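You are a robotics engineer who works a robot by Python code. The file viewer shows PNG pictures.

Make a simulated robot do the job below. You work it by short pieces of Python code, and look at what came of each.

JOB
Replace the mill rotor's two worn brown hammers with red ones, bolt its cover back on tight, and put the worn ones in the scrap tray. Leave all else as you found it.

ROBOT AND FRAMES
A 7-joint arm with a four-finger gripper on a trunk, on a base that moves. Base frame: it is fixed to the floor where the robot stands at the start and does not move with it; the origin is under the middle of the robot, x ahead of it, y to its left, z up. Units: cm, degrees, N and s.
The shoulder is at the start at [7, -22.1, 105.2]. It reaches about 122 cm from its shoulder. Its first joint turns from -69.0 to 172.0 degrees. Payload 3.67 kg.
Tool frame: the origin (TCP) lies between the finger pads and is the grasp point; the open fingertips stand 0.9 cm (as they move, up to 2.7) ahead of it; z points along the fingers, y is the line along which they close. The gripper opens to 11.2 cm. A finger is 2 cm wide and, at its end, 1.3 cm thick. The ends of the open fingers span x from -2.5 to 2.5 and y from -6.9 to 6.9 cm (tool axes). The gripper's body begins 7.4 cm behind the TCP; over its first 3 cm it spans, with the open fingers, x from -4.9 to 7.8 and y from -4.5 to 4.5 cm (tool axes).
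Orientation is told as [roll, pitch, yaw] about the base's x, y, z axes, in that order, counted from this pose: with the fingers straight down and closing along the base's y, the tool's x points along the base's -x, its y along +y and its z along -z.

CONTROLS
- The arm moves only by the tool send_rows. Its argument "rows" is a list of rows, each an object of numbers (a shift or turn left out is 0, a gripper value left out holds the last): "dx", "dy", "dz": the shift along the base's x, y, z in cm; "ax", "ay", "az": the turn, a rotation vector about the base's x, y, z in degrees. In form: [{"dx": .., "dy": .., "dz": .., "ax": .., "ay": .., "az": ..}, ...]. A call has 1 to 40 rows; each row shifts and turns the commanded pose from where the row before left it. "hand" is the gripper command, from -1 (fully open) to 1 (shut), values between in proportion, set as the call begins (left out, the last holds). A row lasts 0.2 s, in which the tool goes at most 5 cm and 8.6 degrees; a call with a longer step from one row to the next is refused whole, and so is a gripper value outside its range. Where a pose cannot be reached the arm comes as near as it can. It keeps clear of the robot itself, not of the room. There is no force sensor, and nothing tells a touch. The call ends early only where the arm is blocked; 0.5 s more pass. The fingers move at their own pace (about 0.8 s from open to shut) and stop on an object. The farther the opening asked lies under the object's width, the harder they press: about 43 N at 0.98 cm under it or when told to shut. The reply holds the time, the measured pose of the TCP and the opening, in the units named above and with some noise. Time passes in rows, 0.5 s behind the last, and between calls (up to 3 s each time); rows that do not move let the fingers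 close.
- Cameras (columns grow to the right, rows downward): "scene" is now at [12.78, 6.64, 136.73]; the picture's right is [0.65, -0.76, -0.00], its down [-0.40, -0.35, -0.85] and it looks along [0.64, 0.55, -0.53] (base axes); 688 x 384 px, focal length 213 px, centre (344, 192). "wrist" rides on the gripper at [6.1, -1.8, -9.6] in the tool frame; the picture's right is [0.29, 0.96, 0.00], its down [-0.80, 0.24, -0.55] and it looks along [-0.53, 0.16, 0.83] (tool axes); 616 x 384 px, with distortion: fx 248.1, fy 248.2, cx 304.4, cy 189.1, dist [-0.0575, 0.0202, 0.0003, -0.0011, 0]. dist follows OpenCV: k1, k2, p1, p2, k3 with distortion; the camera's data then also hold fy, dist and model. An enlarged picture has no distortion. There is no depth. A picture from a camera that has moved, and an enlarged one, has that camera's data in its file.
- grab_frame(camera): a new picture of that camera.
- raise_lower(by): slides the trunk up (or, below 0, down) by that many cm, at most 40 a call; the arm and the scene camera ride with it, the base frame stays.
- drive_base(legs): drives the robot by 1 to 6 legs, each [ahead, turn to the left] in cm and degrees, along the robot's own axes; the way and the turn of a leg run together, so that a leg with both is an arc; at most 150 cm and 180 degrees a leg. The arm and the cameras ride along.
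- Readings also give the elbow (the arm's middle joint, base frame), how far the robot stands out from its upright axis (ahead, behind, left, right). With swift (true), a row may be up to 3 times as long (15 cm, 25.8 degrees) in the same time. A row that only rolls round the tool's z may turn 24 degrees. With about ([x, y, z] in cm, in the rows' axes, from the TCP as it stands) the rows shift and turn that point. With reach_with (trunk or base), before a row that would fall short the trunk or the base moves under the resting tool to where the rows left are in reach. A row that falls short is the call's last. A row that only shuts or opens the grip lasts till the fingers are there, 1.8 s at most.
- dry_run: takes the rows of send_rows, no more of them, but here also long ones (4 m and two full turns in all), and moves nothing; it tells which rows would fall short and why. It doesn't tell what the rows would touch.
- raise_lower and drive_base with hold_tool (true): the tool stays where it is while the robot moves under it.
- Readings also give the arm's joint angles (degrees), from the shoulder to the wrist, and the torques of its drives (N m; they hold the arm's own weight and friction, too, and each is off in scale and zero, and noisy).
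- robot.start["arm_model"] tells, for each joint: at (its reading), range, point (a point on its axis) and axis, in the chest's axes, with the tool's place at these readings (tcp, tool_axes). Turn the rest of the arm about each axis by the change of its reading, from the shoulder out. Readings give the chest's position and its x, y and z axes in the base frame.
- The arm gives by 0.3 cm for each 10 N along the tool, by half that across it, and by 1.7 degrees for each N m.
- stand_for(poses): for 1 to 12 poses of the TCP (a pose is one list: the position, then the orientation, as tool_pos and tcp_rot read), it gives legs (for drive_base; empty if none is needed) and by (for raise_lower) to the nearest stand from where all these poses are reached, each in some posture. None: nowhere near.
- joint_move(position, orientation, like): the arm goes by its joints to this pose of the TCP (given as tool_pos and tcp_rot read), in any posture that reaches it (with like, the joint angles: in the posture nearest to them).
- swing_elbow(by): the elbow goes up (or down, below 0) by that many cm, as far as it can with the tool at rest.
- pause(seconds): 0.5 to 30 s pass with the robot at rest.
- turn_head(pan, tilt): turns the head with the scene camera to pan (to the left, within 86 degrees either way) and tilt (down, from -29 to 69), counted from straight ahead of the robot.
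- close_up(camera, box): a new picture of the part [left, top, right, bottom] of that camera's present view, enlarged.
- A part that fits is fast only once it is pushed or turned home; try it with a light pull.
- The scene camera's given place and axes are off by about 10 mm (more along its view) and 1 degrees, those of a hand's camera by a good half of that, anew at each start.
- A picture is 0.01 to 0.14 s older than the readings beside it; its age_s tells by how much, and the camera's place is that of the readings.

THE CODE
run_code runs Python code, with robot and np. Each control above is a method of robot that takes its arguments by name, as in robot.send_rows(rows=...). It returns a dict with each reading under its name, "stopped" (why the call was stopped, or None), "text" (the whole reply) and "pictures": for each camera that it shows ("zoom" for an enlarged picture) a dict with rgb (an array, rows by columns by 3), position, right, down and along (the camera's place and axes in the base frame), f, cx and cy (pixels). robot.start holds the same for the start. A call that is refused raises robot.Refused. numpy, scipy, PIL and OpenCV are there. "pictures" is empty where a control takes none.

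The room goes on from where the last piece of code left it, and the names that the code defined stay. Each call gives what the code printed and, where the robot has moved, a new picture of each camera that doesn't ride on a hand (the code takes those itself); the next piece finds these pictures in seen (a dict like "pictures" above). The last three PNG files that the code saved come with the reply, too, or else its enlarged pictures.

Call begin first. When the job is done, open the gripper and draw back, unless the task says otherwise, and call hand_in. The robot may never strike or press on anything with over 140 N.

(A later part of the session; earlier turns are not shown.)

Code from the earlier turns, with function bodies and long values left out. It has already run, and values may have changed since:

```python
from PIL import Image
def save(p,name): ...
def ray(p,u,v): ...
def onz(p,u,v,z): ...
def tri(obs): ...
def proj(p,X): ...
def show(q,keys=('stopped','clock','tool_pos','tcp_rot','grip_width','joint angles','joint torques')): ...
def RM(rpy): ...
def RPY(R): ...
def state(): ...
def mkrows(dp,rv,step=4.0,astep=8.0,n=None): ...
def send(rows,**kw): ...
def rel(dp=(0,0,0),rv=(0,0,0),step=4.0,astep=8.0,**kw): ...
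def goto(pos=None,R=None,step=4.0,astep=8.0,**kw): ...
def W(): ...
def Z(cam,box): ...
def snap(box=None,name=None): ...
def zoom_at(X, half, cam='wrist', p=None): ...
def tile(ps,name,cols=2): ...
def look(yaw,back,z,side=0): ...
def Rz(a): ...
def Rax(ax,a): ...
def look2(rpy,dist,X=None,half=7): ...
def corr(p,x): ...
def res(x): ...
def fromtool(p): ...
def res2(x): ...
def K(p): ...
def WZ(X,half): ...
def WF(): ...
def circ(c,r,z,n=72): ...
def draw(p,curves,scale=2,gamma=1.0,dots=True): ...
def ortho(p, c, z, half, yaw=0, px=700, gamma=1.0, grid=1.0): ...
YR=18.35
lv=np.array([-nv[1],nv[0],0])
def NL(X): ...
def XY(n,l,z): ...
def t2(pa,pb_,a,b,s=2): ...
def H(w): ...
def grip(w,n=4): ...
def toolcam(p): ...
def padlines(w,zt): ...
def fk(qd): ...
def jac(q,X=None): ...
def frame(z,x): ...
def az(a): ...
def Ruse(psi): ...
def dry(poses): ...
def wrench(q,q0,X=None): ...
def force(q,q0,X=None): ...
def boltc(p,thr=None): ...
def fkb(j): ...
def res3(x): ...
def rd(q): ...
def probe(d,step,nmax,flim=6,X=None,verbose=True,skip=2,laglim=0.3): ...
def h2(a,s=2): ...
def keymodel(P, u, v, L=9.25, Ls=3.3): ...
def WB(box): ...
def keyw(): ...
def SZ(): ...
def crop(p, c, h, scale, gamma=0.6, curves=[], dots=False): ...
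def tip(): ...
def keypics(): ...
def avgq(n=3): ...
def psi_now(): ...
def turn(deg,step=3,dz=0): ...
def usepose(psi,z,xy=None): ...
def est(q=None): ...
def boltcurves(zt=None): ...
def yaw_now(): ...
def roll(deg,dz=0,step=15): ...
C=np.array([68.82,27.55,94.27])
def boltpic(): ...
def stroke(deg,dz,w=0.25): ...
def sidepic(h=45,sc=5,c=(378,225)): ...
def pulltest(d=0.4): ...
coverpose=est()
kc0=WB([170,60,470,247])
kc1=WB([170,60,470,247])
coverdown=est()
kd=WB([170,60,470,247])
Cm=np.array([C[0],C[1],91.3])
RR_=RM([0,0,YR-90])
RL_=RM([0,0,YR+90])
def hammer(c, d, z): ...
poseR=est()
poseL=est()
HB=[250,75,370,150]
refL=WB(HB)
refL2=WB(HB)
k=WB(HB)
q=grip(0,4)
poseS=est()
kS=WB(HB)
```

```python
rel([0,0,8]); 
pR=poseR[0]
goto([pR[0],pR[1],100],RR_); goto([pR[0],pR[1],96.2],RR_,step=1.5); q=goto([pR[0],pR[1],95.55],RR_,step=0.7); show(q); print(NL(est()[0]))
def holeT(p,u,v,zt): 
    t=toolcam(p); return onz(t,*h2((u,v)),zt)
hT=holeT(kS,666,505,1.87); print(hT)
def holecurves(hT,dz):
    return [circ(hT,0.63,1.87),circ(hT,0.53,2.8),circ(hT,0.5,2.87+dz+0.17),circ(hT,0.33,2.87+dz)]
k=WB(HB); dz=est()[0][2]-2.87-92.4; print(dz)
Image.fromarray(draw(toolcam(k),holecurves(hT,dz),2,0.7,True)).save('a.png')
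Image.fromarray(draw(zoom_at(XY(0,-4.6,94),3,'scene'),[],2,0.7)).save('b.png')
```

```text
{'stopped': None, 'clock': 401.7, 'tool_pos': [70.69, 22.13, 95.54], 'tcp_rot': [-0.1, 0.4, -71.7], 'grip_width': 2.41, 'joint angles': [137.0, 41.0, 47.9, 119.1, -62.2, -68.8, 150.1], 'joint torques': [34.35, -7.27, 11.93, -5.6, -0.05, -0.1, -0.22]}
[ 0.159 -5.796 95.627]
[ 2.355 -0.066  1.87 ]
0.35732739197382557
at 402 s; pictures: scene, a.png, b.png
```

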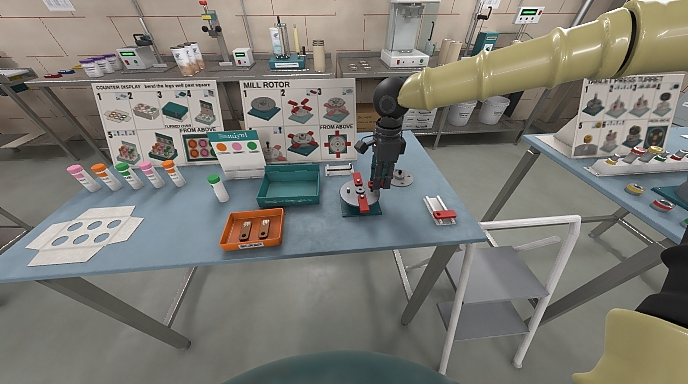

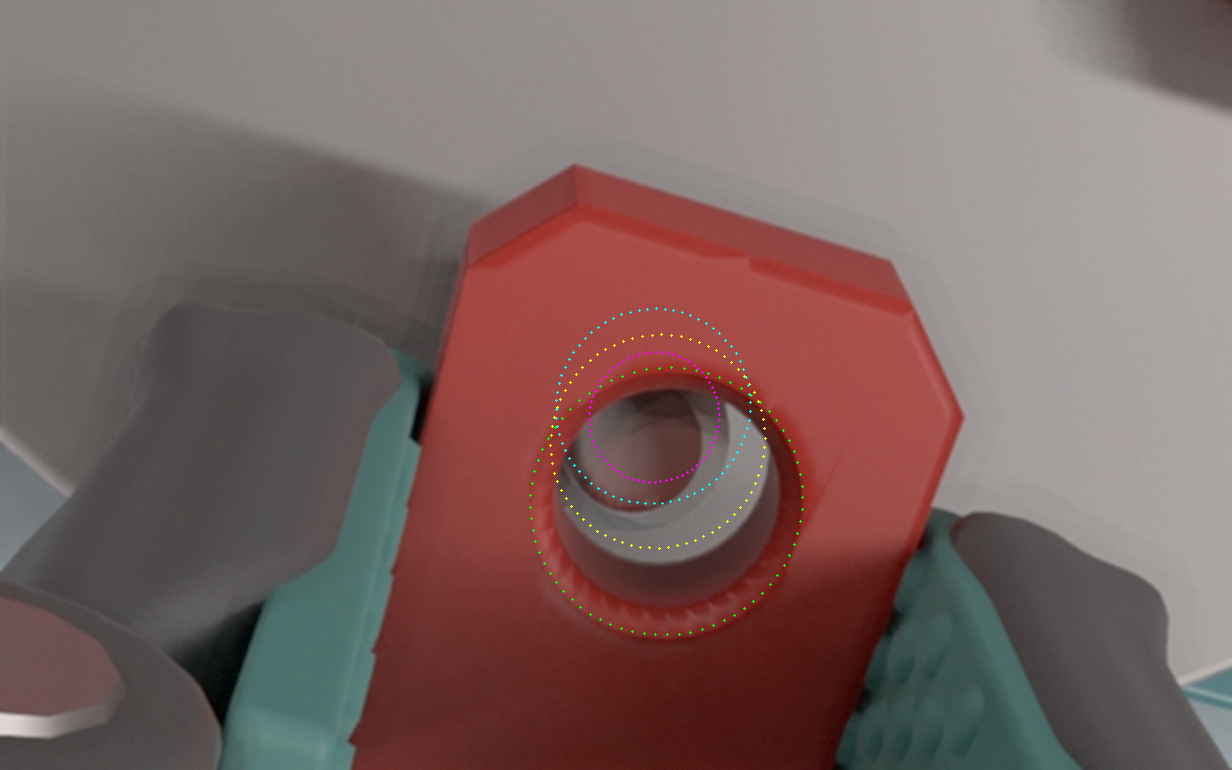

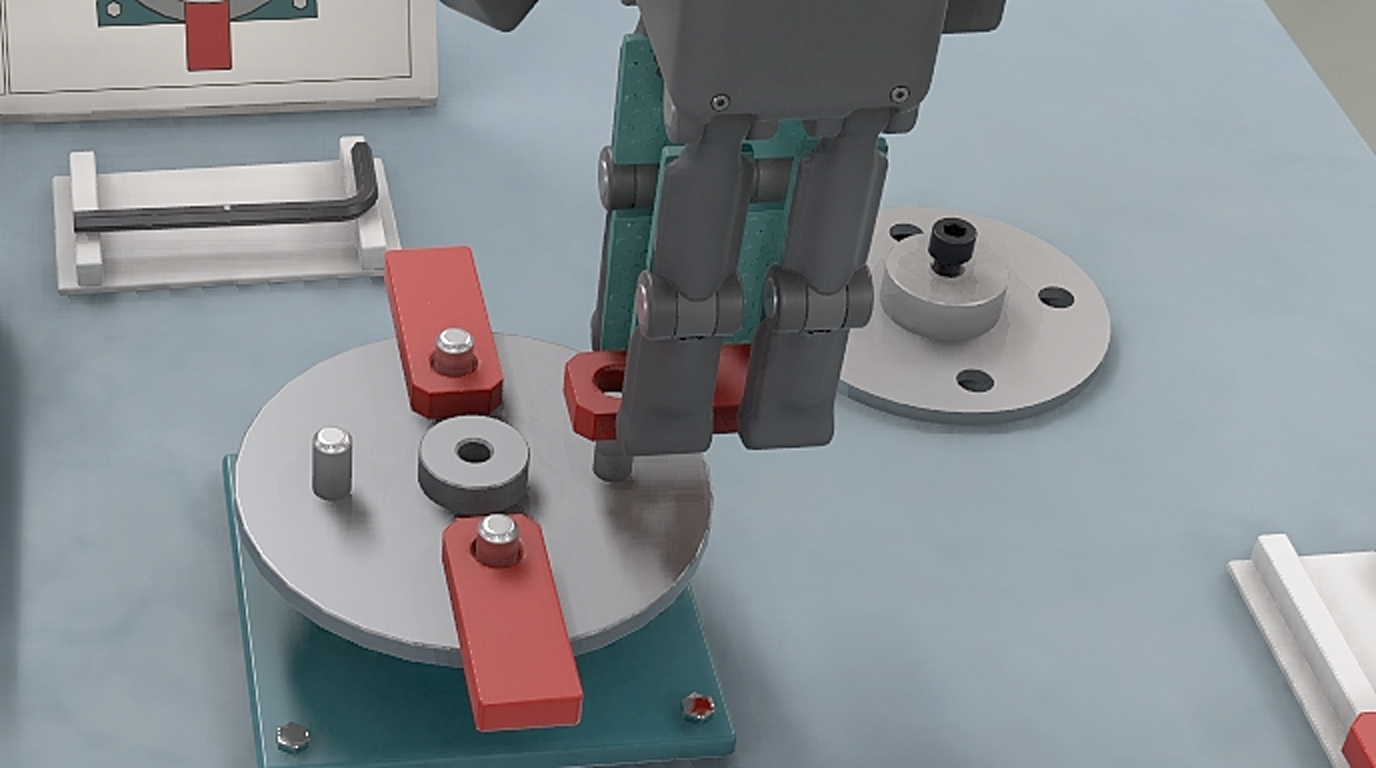

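```python
rel(RR_@[-0.11,-0.08,0.15]); 
k=WB(HB); Image.fromarray(draw(toolcam(k),holecurves(hT,0.2),2,0.7,True)).save('a.png')
lg=probe([0,0,-1],0.15,18,flim=7,laglim=0.3,skip=1)
k=WB(HB); Image.fromarray(draw(k,[],2,0.7,True)).save('b.png'); print(NL(est()[0]))
```

```text
0 [70.8  21.94 95.22] [70.78, 21.94, 95.15] [0.0, 0.4, -71.7] lag 0.00 F [0. 0. 0.]
1 [70.87 21.97 95.09] [70.79, 21.99, 95.11] [0.0, 0.4, -71.7] lag 0.02 F [ 1.2  0.3 -0.3]
2 [70.84 21.97 94.99] [70.8, 22.01, 94.98] [-0.1, 0.4, -71.7] lag 0.06 F [ 0.9  0.6 -0.6]
3 [70.8  22.01 94.88] [70.83, 21.97, 94.88] [-0.1, 0.3, -71.7] lag 0.11 F [ 0.1 -0.8  0.8]
4 [70.81 22.   94.77] [70.71, 21.99, 94.76] [0.0, 0.4, -71.6] lag 0.15 F [ 0.1 -0.8  0.7]
5 [70.79 22.02 94.6 ] [70.83, 21.95, 94.59] [-0.1, 0.3, -71.5] lag 0.13 F [ 0.4  0.5 -0. ]
6 [70.87 22.   94.44] [70.72, 21.96, 94.31] [-0.2, 0.4, -71.4] lag 0.12 F [ 3.1 -1.1 -0.1]
7 [70.75 22.08 94.28] [70.9, 22.0, 94.32] [-0.1, 0.3, -71.6] lag 0.11 F [-0.9 -0.9  2.5]
8 [70.75 21.97 94.12] [70.73, 21.99, 94.1] [0.0, 0.4, -71.6] lag 0.09 F [ 0.5 -0.6  0.5]
9 [70.81 21.94 94.05] [70.82, 21.91, 94.09] [0.0, 0.4, -71.6] lag 0.18 F [-0.  -2.3  2. ]
10 [70.81 22.01 93.95] [70.76, 21.99, 93.9] [-0.1, 0.3, -71.6] lag 0.22 F [-0.2 -0.5  1.7]
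11 [70.78 21.94 93.69] [70.72, 21.99, 93.76] [0.0, 0.4, -71.6] lag 0.12 F [-0.  -0.9 -0.3]
12 [70.75 21.99 93.68] [70.71, 22.03, 93.71] [-0.2, 0.3, -71.5] lag 0.26 F [-0.3 -1.5  1. ]
13 [70.78 22.05 93.58] [70.82, 22.0, 93.51] [0.0, 0.4, -71.6] lag 0.31 F [ 0.2  1.3 -3. ]
[ 0.133 -5.834 93.581]
at 409 s; pictures: scene, a.png, b.png
```

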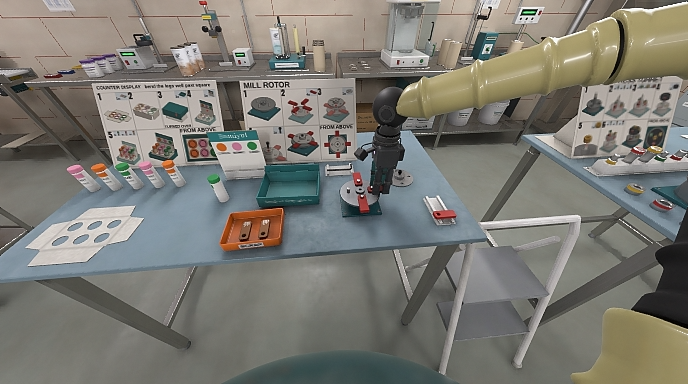

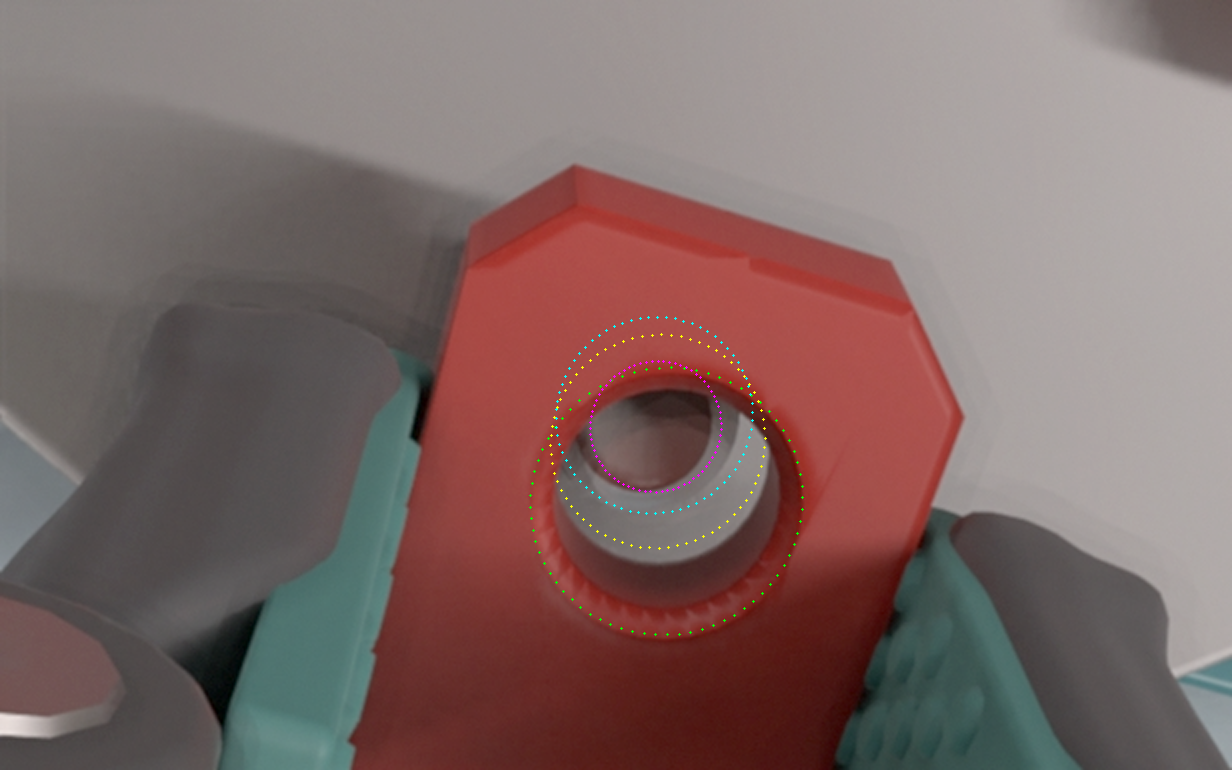

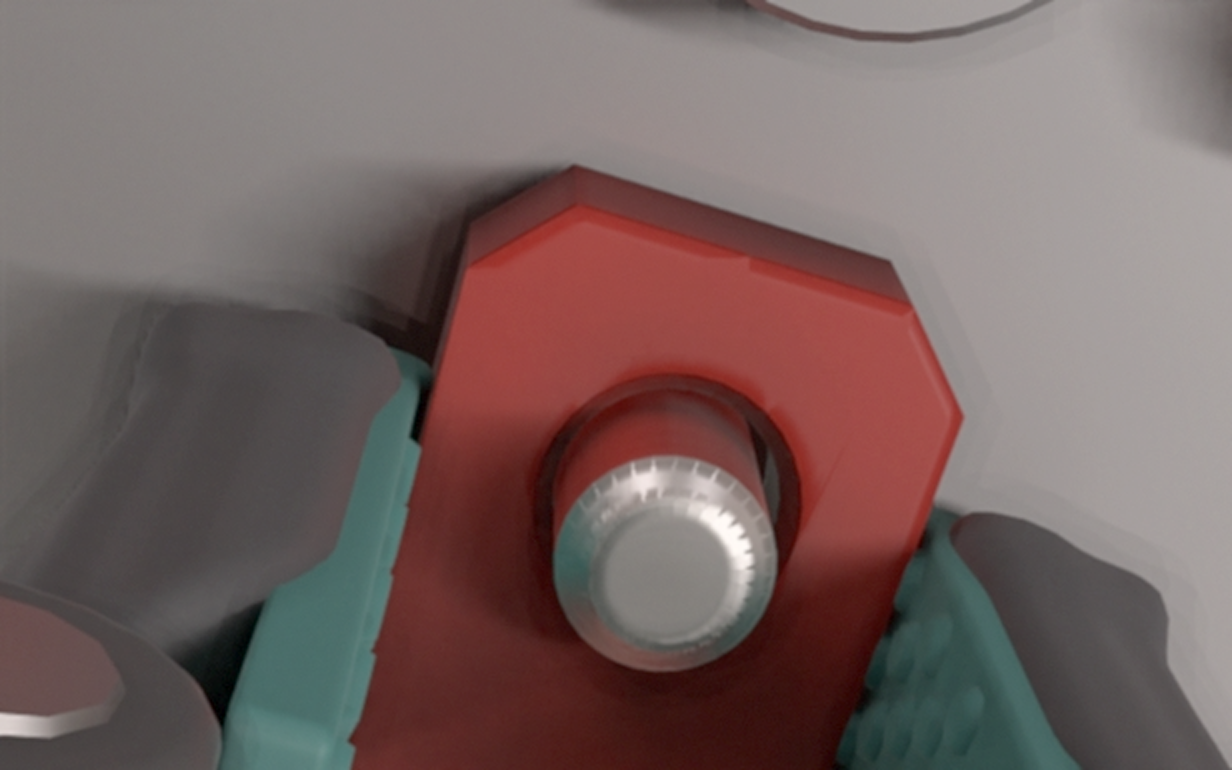

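```python
lg=probe([0,0,-1],0.1,3,flim=5,laglim=0.15,skip=1)
rel([0,0,0.3]); grip(3.0,2); grip(3.8,2); rel([0,0,2],step=0.7); rel([0,0,6])
Image.fromarray(draw(zoom_at(XY(0,-3,92),3,'scene'),[],2,0.7)).save('a.png')
goto(XY(-8.75,-23.83,101),RR_); q=goto(XY(-8.75,-23.83,91.9),RR_,step=2); show(q)
k=WB([200,40,420,177]); Image.fromarray(draw(k,hammer(XY(-8.75,-21.57,0),-lv,88.3),2,0.7,False)).save('c.png')
```

```text
0 [70.77 22.06 93.57] [70.82, 22.0, 93.51] [0.3, 0.4, -71.6] lag 0.00 F [0. 0. 0.]
1 [70.77 22.06 93.57] [70.81, 22.0, 93.51] [0.3, 0.4, -71.6] lag 0.10 F [-1.1 -1.   2. ]
2 [70.81 22.05 93.61] [70.81, 22.0, 93.51] [0.3, 0.4, -71.6] lag 0.23 F [-0.2 -0.2 -0.8]
{'stopped': None, 'clock': 418.1, 'tool_pos': [67.95, 2.49, 91.8], 'tcp_rot': [0.1, 0.0, -71.6], 'grip_width': 3.77, 'joint angles': [147.0, 67.3, 36.9, 130.6, -74.5, -79.1, 142.4], 'joint torques': [22.03, -17.29, 11.79, -3.43, 0.05, -0.18, -0.3]}
at 418 s; pictures: scene, a.png, c.png
```

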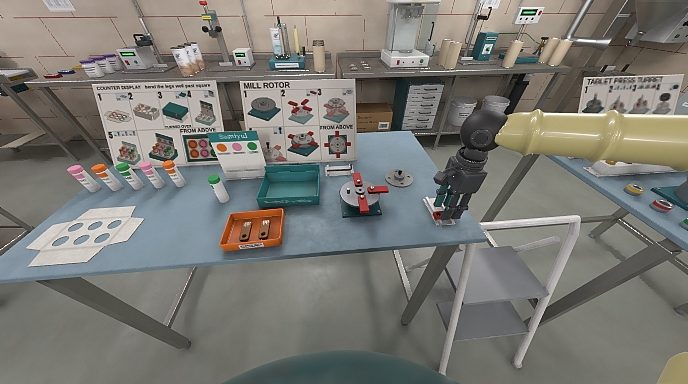

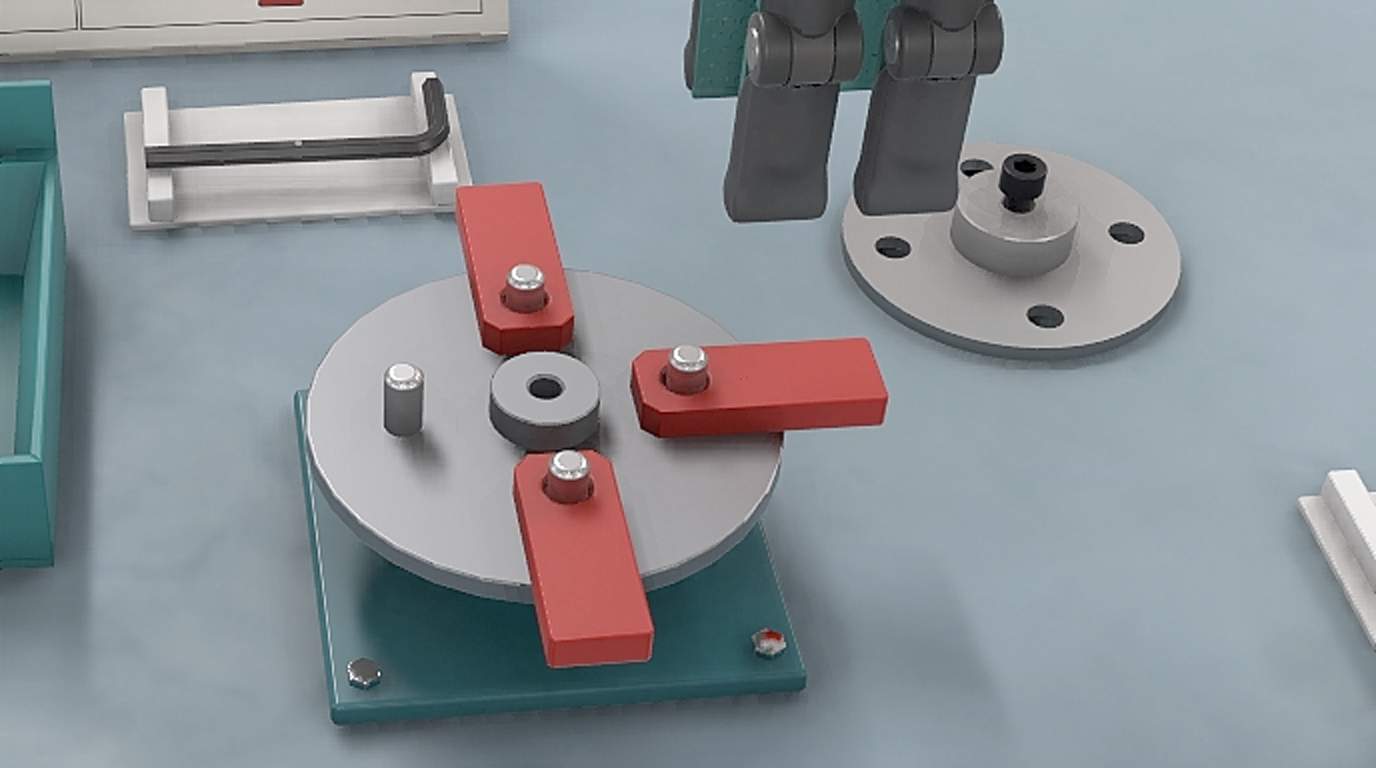

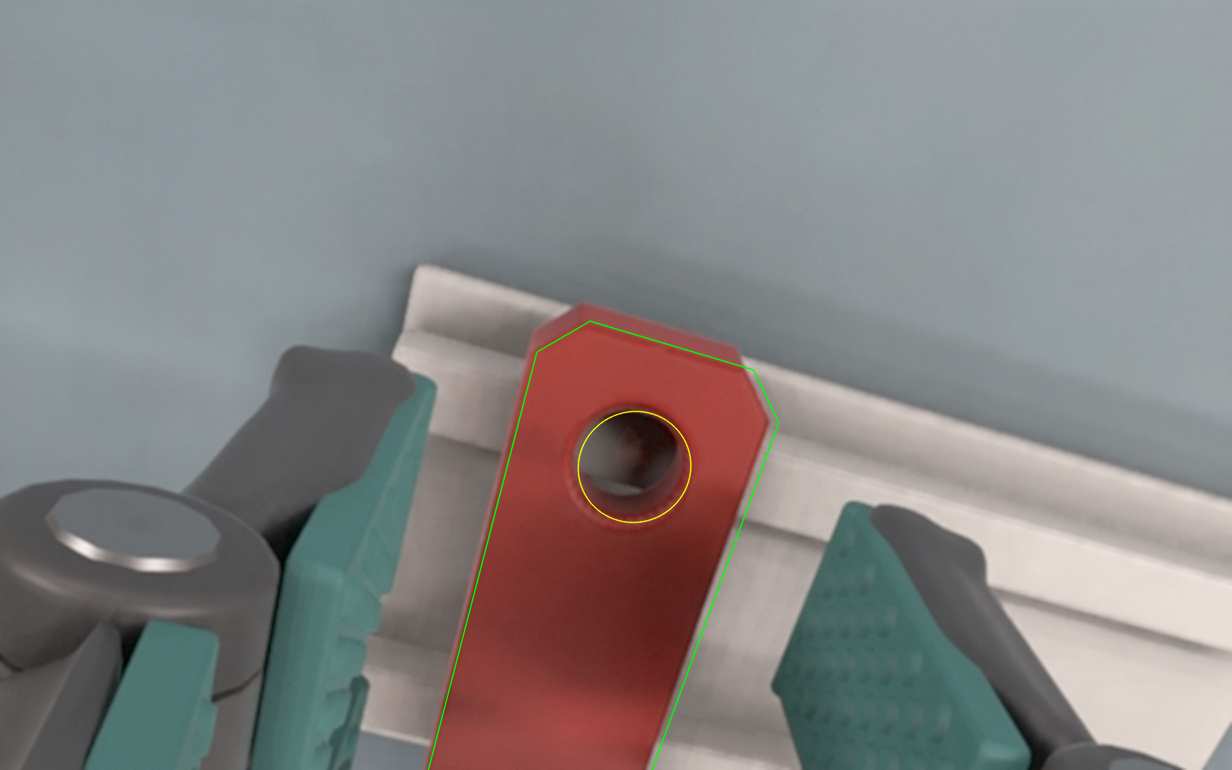

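```python
goto(XY(-8.8,-23.85,90.9),RR_,step=0.7); goto(XY(-8.8,-23.85,90.45),RR_,step=0.7)
lg=probe([0,0,-1],0.12,9,flim=4,laglim=0.22,skip=1)
rel([0,0,0.42]); print(NL(est()[0]))
grip(3.0,2); q=grip(0,4); show(q); poseS=est(); print(NL(poseS[0]))
rel([0,0,2],step=0.7)
kS2=WB(HB); Image.fromarray(draw(kS2,[],2,0.7)).save('a.png')
rel([0,0,9])
goto(XY(-3,-8,102),[0,0,YR]); pL=poseL[0]
goto([pL[0],pL[1],101],RL_); goto([pL[0],pL[1],96.3],RL_,step=1.5); q=goto([pL[0],pL[1],95.6],RL_,step=0.7); show(q); print(NL(est()[0]))
k=WB(HB); Image.fromarray(draw(toolcam(k),holecurves(hT,0.3),2,0.7,True)).save('b.png')
```

```text
0 [68.    2.18 90.48] [67.92, 2.08, 90.4] [0.1, 0.1, -71.6] lag 0.00 F [0. 0. 0.]
1 [67.99  2.17 90.27] [68.09, 2.11, 90.26] [0.0, 0.1, -71.6] lag -0.09 F [0.9 1.4 0.4]
2 [68.02  2.12 90.08] [68.02, 2.16, 90.12] [0.1, 0.1, -71.6] lag -0.16 F [-1.5  1.   1.3]
3 [68.07  2.19 90.03] [68.11, 2.1, 89.99] [0.0, 0.1, -71.6] lag -0.09 F [-0.8  1.1  1. ]
4 [68.01  2.19 89.93] [68.07, 2.11, 89.96] [0.1, 0.1, -71.6] lag -0.07 F [0.8 0.3 0.6]
5 [68.01  2.19 89.94] [68.07, 2.11, 89.96] [0.1, 0.1, -71.6] lag 0.06 F [ 1.1 -0.8 -2.5]
6 [68.04  2.2  89.92] [68.07, 2.11, 89.95] [0.2, 0.0, -71.6] lag 0.16 F [ 0.7  1.9 -8.7]
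[ -8.807 -23.835  90.012]
{'stopped': None, 'clock': 425.1, 'tool_pos': [68.07, 2.16, 90.03], 'tcp_rot': [0.0, 0.2, -71.6], 'grip_width': 2.41, 'joint angles': [146.1, 67.5, 35.5, 130.7, -76.0, -77.5, 142.3], 'joint torques': [23.23, -16.76, 12.11, -3.48, -0.01, -0.2, -0.27]}
[ -8.727 -23.81   90.033]
{'stopped': None, 'clock': 435.2, 'tool_pos': [67.05, 32.99, 95.62], 'tcp_rot': [0.0, -0.5, 108.2], 'grip_width': 2.41, 'joint angles': [119.2, 35.7, 70.8, 116.0, -69.1, -78.7, -15.4], 'joint torques': [39.67, -1.15, 13.15, -4.57, -0.11, -0.06, -0.32]}
[ 0.066  5.726 95.671]
at 435 s; pictures: scene, a.png, b.png
```

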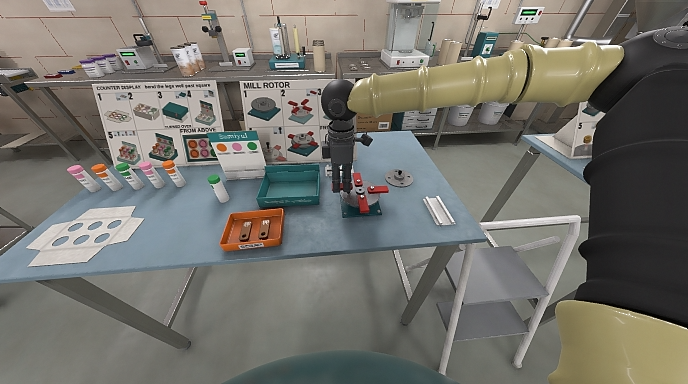

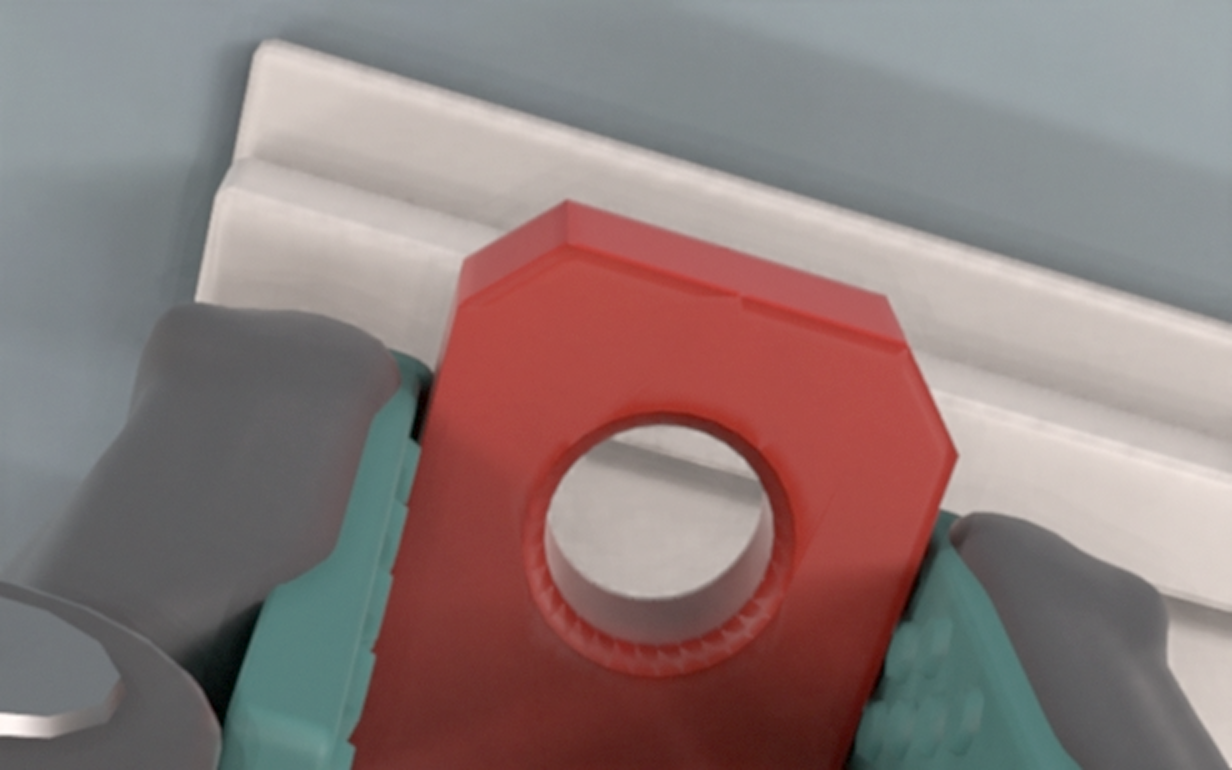

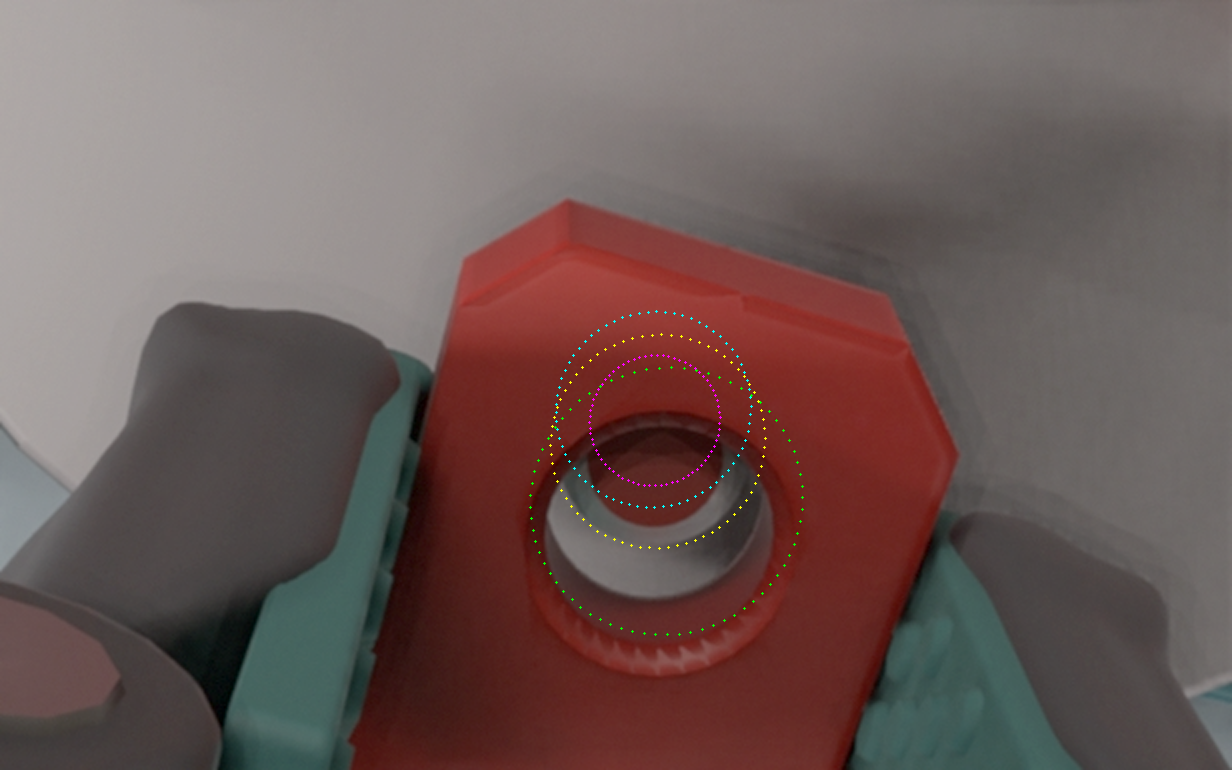

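```python
rel(RL_@[0,0.03,0.15])
lg=probe([0,0,-1],0.15,18,flim=7,laglim=0.33,skip=2)
k=WB(HB); Image.fromarray(draw(k,[],2,0.7,True)).save('b.png'); print(NL(est()[0]))
```

```text
0 [67.   33.03 95.34] [66.93, 32.98, 95.37] [0.0, -0.5, 108.2] lag 0.00 F [0. 0. 0.]
1 [66.94 33.1  95.13] [67.0, 33.08, 95.12] [0.0, -0.5, 108.2] lag 0.00 F [0. 0. 0.]
2 [67.02 33.03 94.99] [66.98, 33.11, 95.02] [0.2, -0.3, 108.3] lag 0.02 F [-0.9  0.4 -1.8]
3 [67.06 33.06 94.8 ] [67.06, 33.06, 94.78] [0.1, -0.4, 108.3] lag -0.03 F [-1.4  0.5 -0.9]
4 [67.02 33.06 94.68] [66.99, 33.11, 94.71] [0.0, -0.3, 108.3] lag 0.00 F [-1.5  2.7 -1.5]
5 [66.98 33.01 94.48] [67.07, 33.05, 94.37] [0.2, -0.5, 108.4] lag -0.05 F [-1.2  0.3 -0.5]
6 [67.03 33.   94.4 ] [67.09, 33.03, 94.33] [0.2, -0.5, 108.4] lag 0.03 F [-0.7  0.1 -0.6]
7 [67.04 33.   94.14] [67.07, 33.03, 94.24] [0.3, -0.3, 108.3] lag -0.08 F [-0.3  1.5 -0.7]
8 [66.94 33.08 94.09] [67.0, 33.04, 94.1] [0.2, -0.3, 108.3] lag 0.02 F [-1.3  1.8  0.3]
9 [67.06 33.09 93.96] [66.99, 33.06, 93.94] [0.2, -0.3, 108.3] lag 0.03 F [-1.7  2.3 -0.1]
10 [67.04 33.13 93.77] [66.98, 33.0, 93.74] [0.2, -0.3, 108.3] lag -0.01 F [-2.2  2.9 -1.3]
11 [67.07 33.09 93.69] [67.0, 33.15, 93.57] [0.3, -0.2, 108.3] lag 0.06 F [-1.4  3.1  0.7]
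12 [66.95 32.98 93.54] [66.94, 33.02, 93.41] [0.2, -0.3, 108.3] lag 0.07 F [-2.2 -0.9 -0. ]
13 [67.03 33.07 93.55] [66.94, 33.02, 93.41] [0.2, -0.3, 108.3] lag 0.23 F [-0.6 -0.1 -4.1]
14 [67.01 32.99 93.36] [66.93, 33.03, 93.39] [0.0, -0.1, 108.4] lag 0.19 F [-1.8 -0.  -7.2]
[-0.002  5.736 93.362]
at 443 s; pictures: scene, b.png
```

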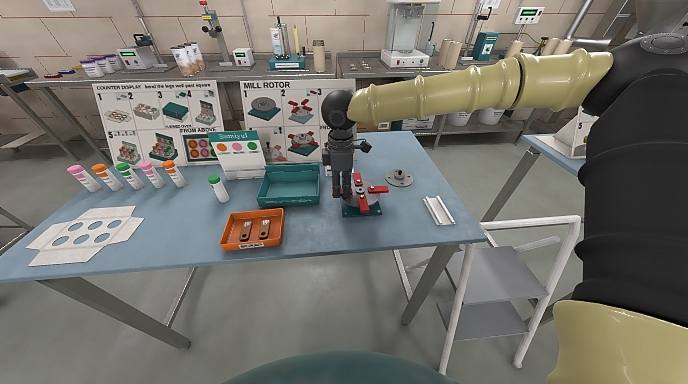

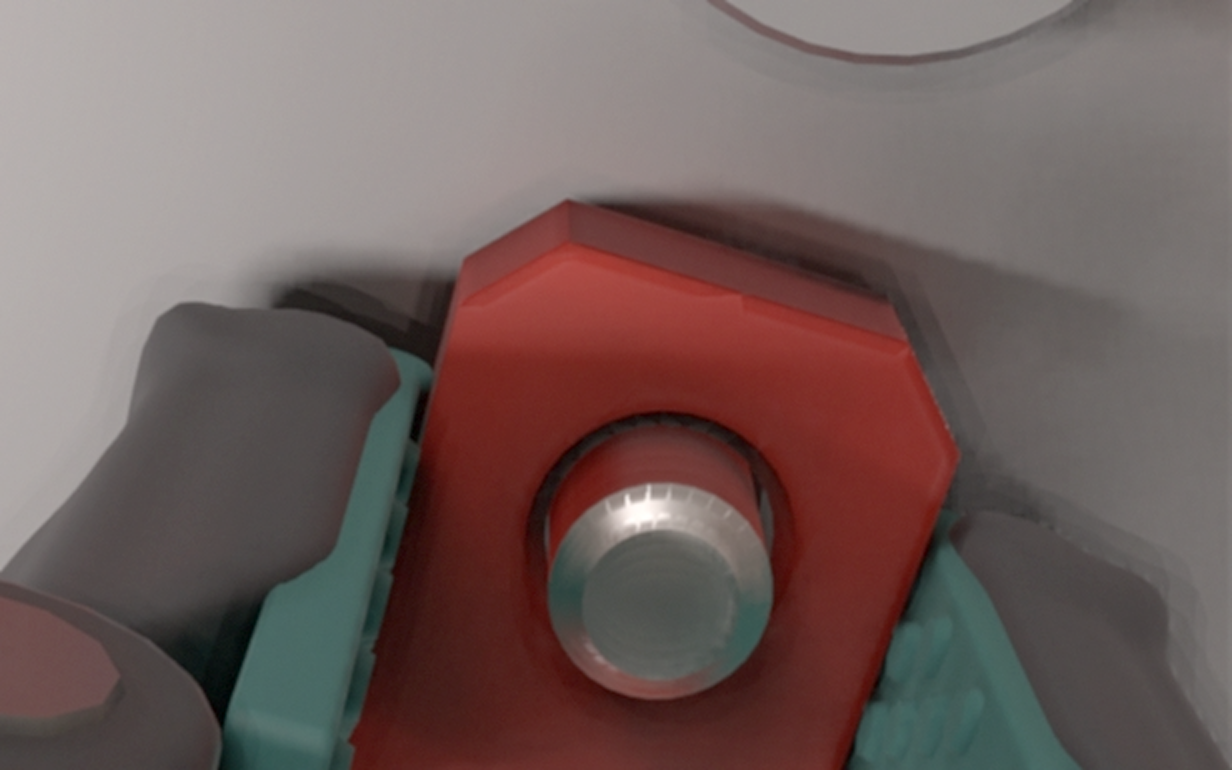

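```python
rel([0,0,0.25]); grip(3.0,2); grip(3.8,2); rel([0,0,2],step=0.7); rel([0,0,8]); grip(11.2)
look2([0,30,YR],26,X=Cm); r3=WZ(Cm,10)
Image.fromarray(ortho(r3,C,91.5,10,YR,800,0.8)).save('a.png')
Image.fromarray(draw(zoom_at(XY(0,0,92),3,'scene'),[],2,0.7)).save('b.png')
grip(5.5)
pc,Rc_=coverdown; Rv=RM([0,0,YR])
goto([pc[0],pc[1],100],Rv); goto([pc[0],pc[1],91],Rv,step=2.5); q=goto([pc[0],pc[1],89.3],Rv,step=1); show(q); print(est()[0],pc)
k=WB([170,60,470,247]); tile([draw(kd,[],1,0.7),draw(k,[],1,0.7)],'c.png')
```

```text
to [ 68.936  25.102 105.515]
{'tool_pos': [68.87, 24.88, 105.44], 'tcp_rot': [0.0, 30.1, 18.5], 'joint angles': [131.9, 34.3, 55.3, 101.5, -34.1, -95.9, 51.6]}
{'stopped': None, 'clock': 457.2, 'tool_pos': [84.31, 15.81, 89.38], 'tcp_rot': [0.0, -0.2, 18.4], 'grip_width': 5.56, 'joint angles': [127.5, 45.1, 46.2, 105.2, -68.1, -69.9, 46.4], 'joint torques': [39.19, -7.72, 12.58, -4.79, 0.08, -0.15, -0.25]}
[84.353 15.855 89.347] [84.223 15.888 89.257]
at 457 s; pictures: scene, a.png, b.png, c.png
```

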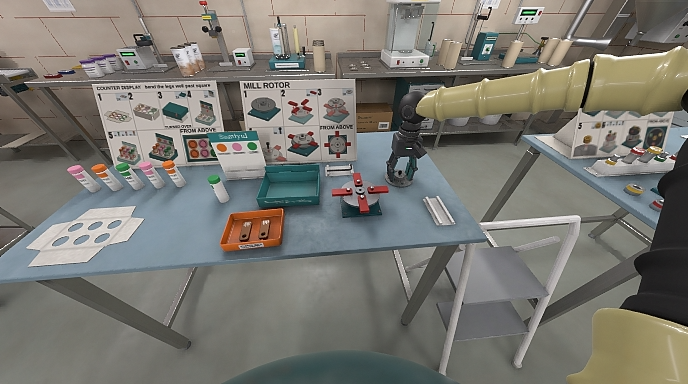

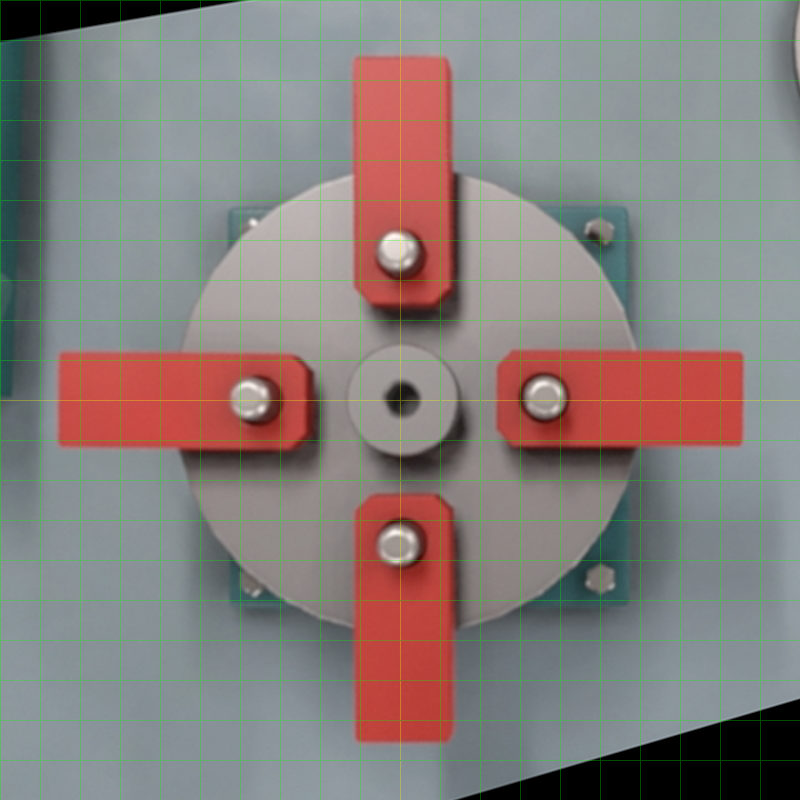

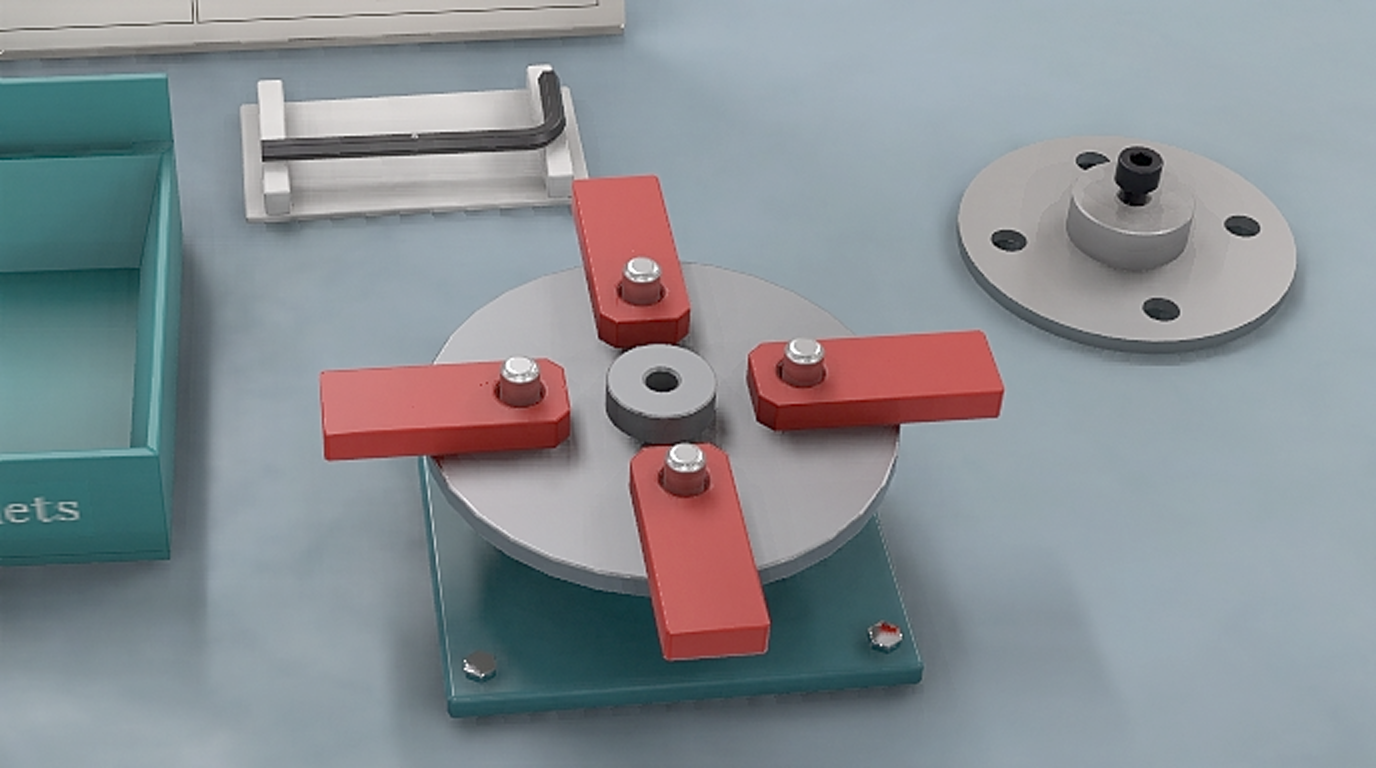

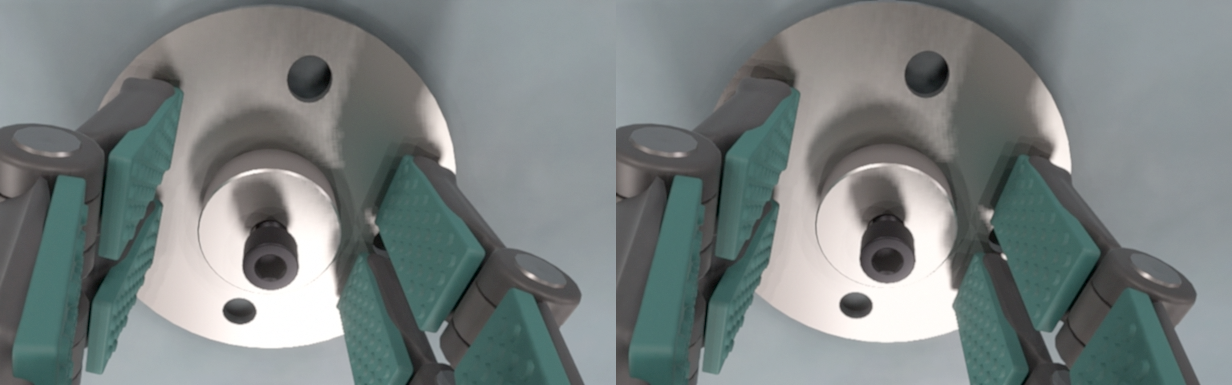

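```python
rel(Rv@[0.12,0,0.03]); grip(4.0,3); q=grip(0,4); show(q); print(est()[0])
rel([0,0,2],step=0.5); rel([0,0,9],step=2.5)
pcv=coverpose[0]
goto([68.78,27.55,100.3],Rv,step=2.5); goto([68.78,27.55,96.8],Rv,step=1); q=goto([68.78,27.55,96.1],Rv,step=0.7); show(q); print(est()[0])
k=WB([170,60,470,247]); tile([draw(kc1,[],1,0.7),draw(k,[],1,0.7)],'a.png')
CB=[270,62,373,126]
kn=WB(CB); Image.fromarray(draw(kn,[],2,0.7)).save('b.png')
Image.fromarray(draw(Z('scene',[357.5-32,187-20,357.5+32,187+15.7]),[],2,0.7)).save('c.png')
```

```text
{'stopped': None, 'clock': 459.9, 'tool_pos': [84.24, 15.92, 89.34], 'tcp_rot': [0.0, -0.2, 18.4], 'grip_width': 3.47, 'joint angles': [127.6, 45.1, 46.2, 105.4, -68.1, -69.8, 46.6], 'joint torques': [40.35, -7.84, 12.85, -5.14, -0.07, -0.21, -0.09]}
[84.218 15.939 89.375]
{'stopped': None, 'clock': 466.2, 'tool_pos': [68.75, 27.7, 96.2], 'tcp_rot': [0.2, 0.2, 18.5], 'grip_width': 3.47, 'joint angles': [134.4, 35.8, 52.4, 118.0, -61.0, -68.5, 64.9], 'joint torques': [38.78, -3.77, 12.66, -7.13, -0.07, -0.23, -0.39]}
[68.679 27.567 96.111]
at 466 s; pictures: scene, a.png, b.png, c.png
```

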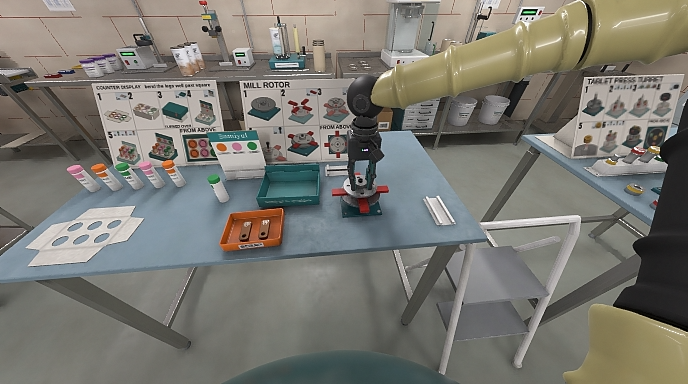

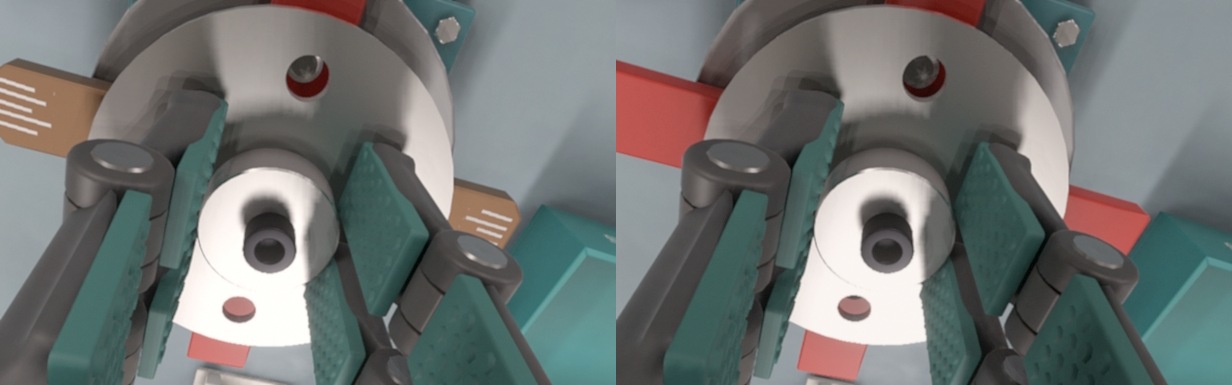

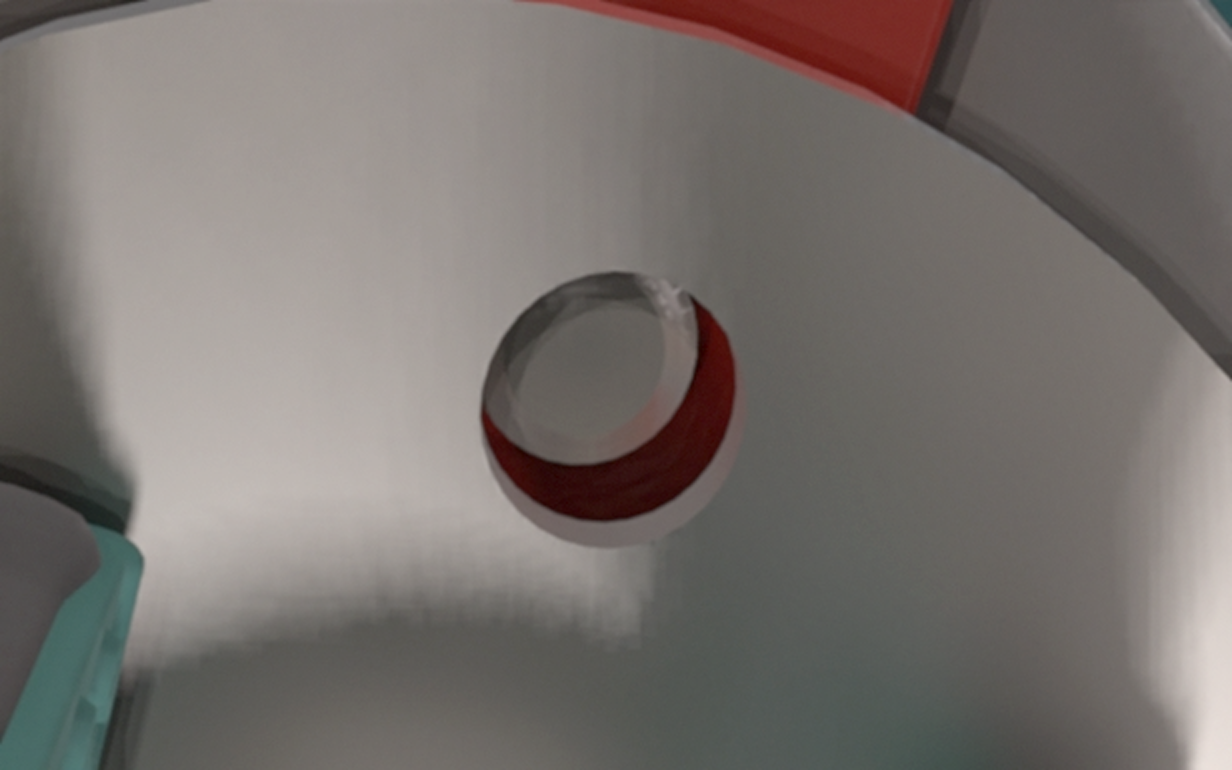

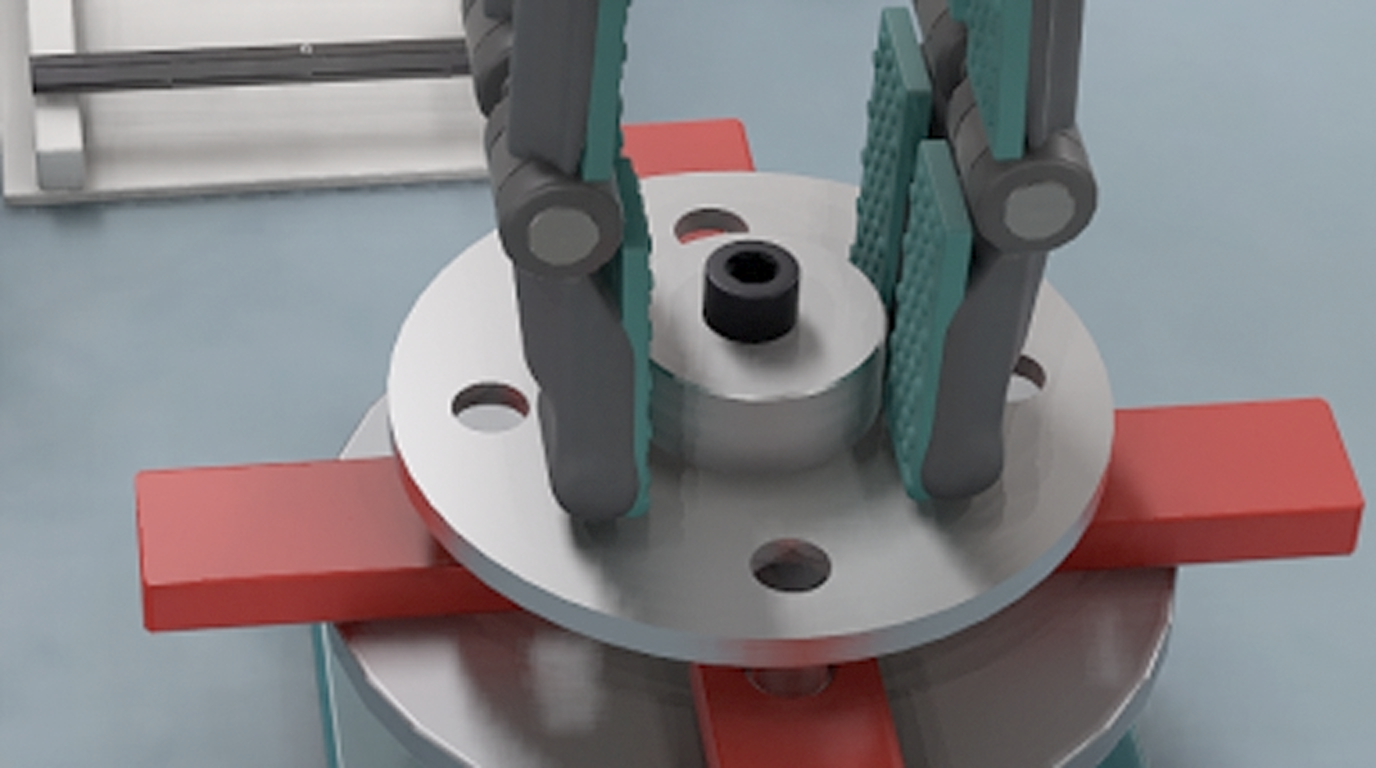

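```python
rel(Rv@[-0.07,-0.06,0.2],[0,0,-0.1])
kn=WB(CB); Image.fromarray(draw(kn,[],2,0.7)).save('a.png')
lg=probe([0,0,-1],0.13,14,flim=8,laglim=0.35,skip=2)
k=WB([170,60,470,247]); tile([draw(kc0,[],1,0.7),draw(k,[],1,0.7)],'b.png')
Image.fromarray(draw(Z('scene',[357.5-32,187-20,357.5+32,187+15.7]),[],2,0.7)).save('c.png')
```

```text
0 [68.81 27.7  95.79] [68.89, 27.63, 95.78] [0.2, 0.2, 18.5] lag 0.00 F [0. 0. 0.]
1 [68.88 27.64 95.71] [68.86, 27.57, 95.6] [0.2, 0.2, 18.5] lag 0.00 F [0. 0. 0.]
2 [68.75 27.62 95.54] [68.8, 27.49, 95.67] [0.2, 0.2, 18.5] lag -0.05 F [ 0.6  0.3 -0.4]
3 [68.86 27.62 95.51] [68.72, 27.57, 95.58] [0.1, 0.1, 18.5] lag 0.06 F [ 0.5  2.1 -3.7]
4 [68.8  27.58 95.41] [68.78, 27.56, 95.4] [0.1, 0.2, 18.5] lag 0.09 F [ 1.2  2.9 -6. ]
5 [68.81 27.55 95.22] [68.84, 27.62, 95.13] [0.1, 0.3, 18.5] lag 0.03 F [ 1.8  2.8 -1. ]
6 [68.75 27.56 94.97] [68.77, 27.59, 94.93] [0.2, 0.2, 18.5] lag -0.09 F [-0.1  3.7 -1. ]
7 [68.76 27.58 94.93] [68.79, 27.66, 95.05] [-0.1, 0.2, 18.4] lag 0.00 F [ 0.8  3.9 -1.6]
8 [68.76 27.58 94.93] [68.79, 27.66, 95.05] [-0.1, 0.2, 18.4] lag 0.13 F [ 1.   4.5 -3. ]
9 [68.84 27.63 94.99] [68.8, 27.66, 95.05] [-0.1, 0.2, 18.4] lag 0.32 F [ 2.   2.1 -6.8]
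10 [68.76 27.62 95.02] [68.79, 27.66, 95.05] [-0.1, 0.2, 18.4] lag 0.48 F [  1.1   5.6 -10.3]
at 472 s; pictures: scene, a.png, b.png, c.png
```

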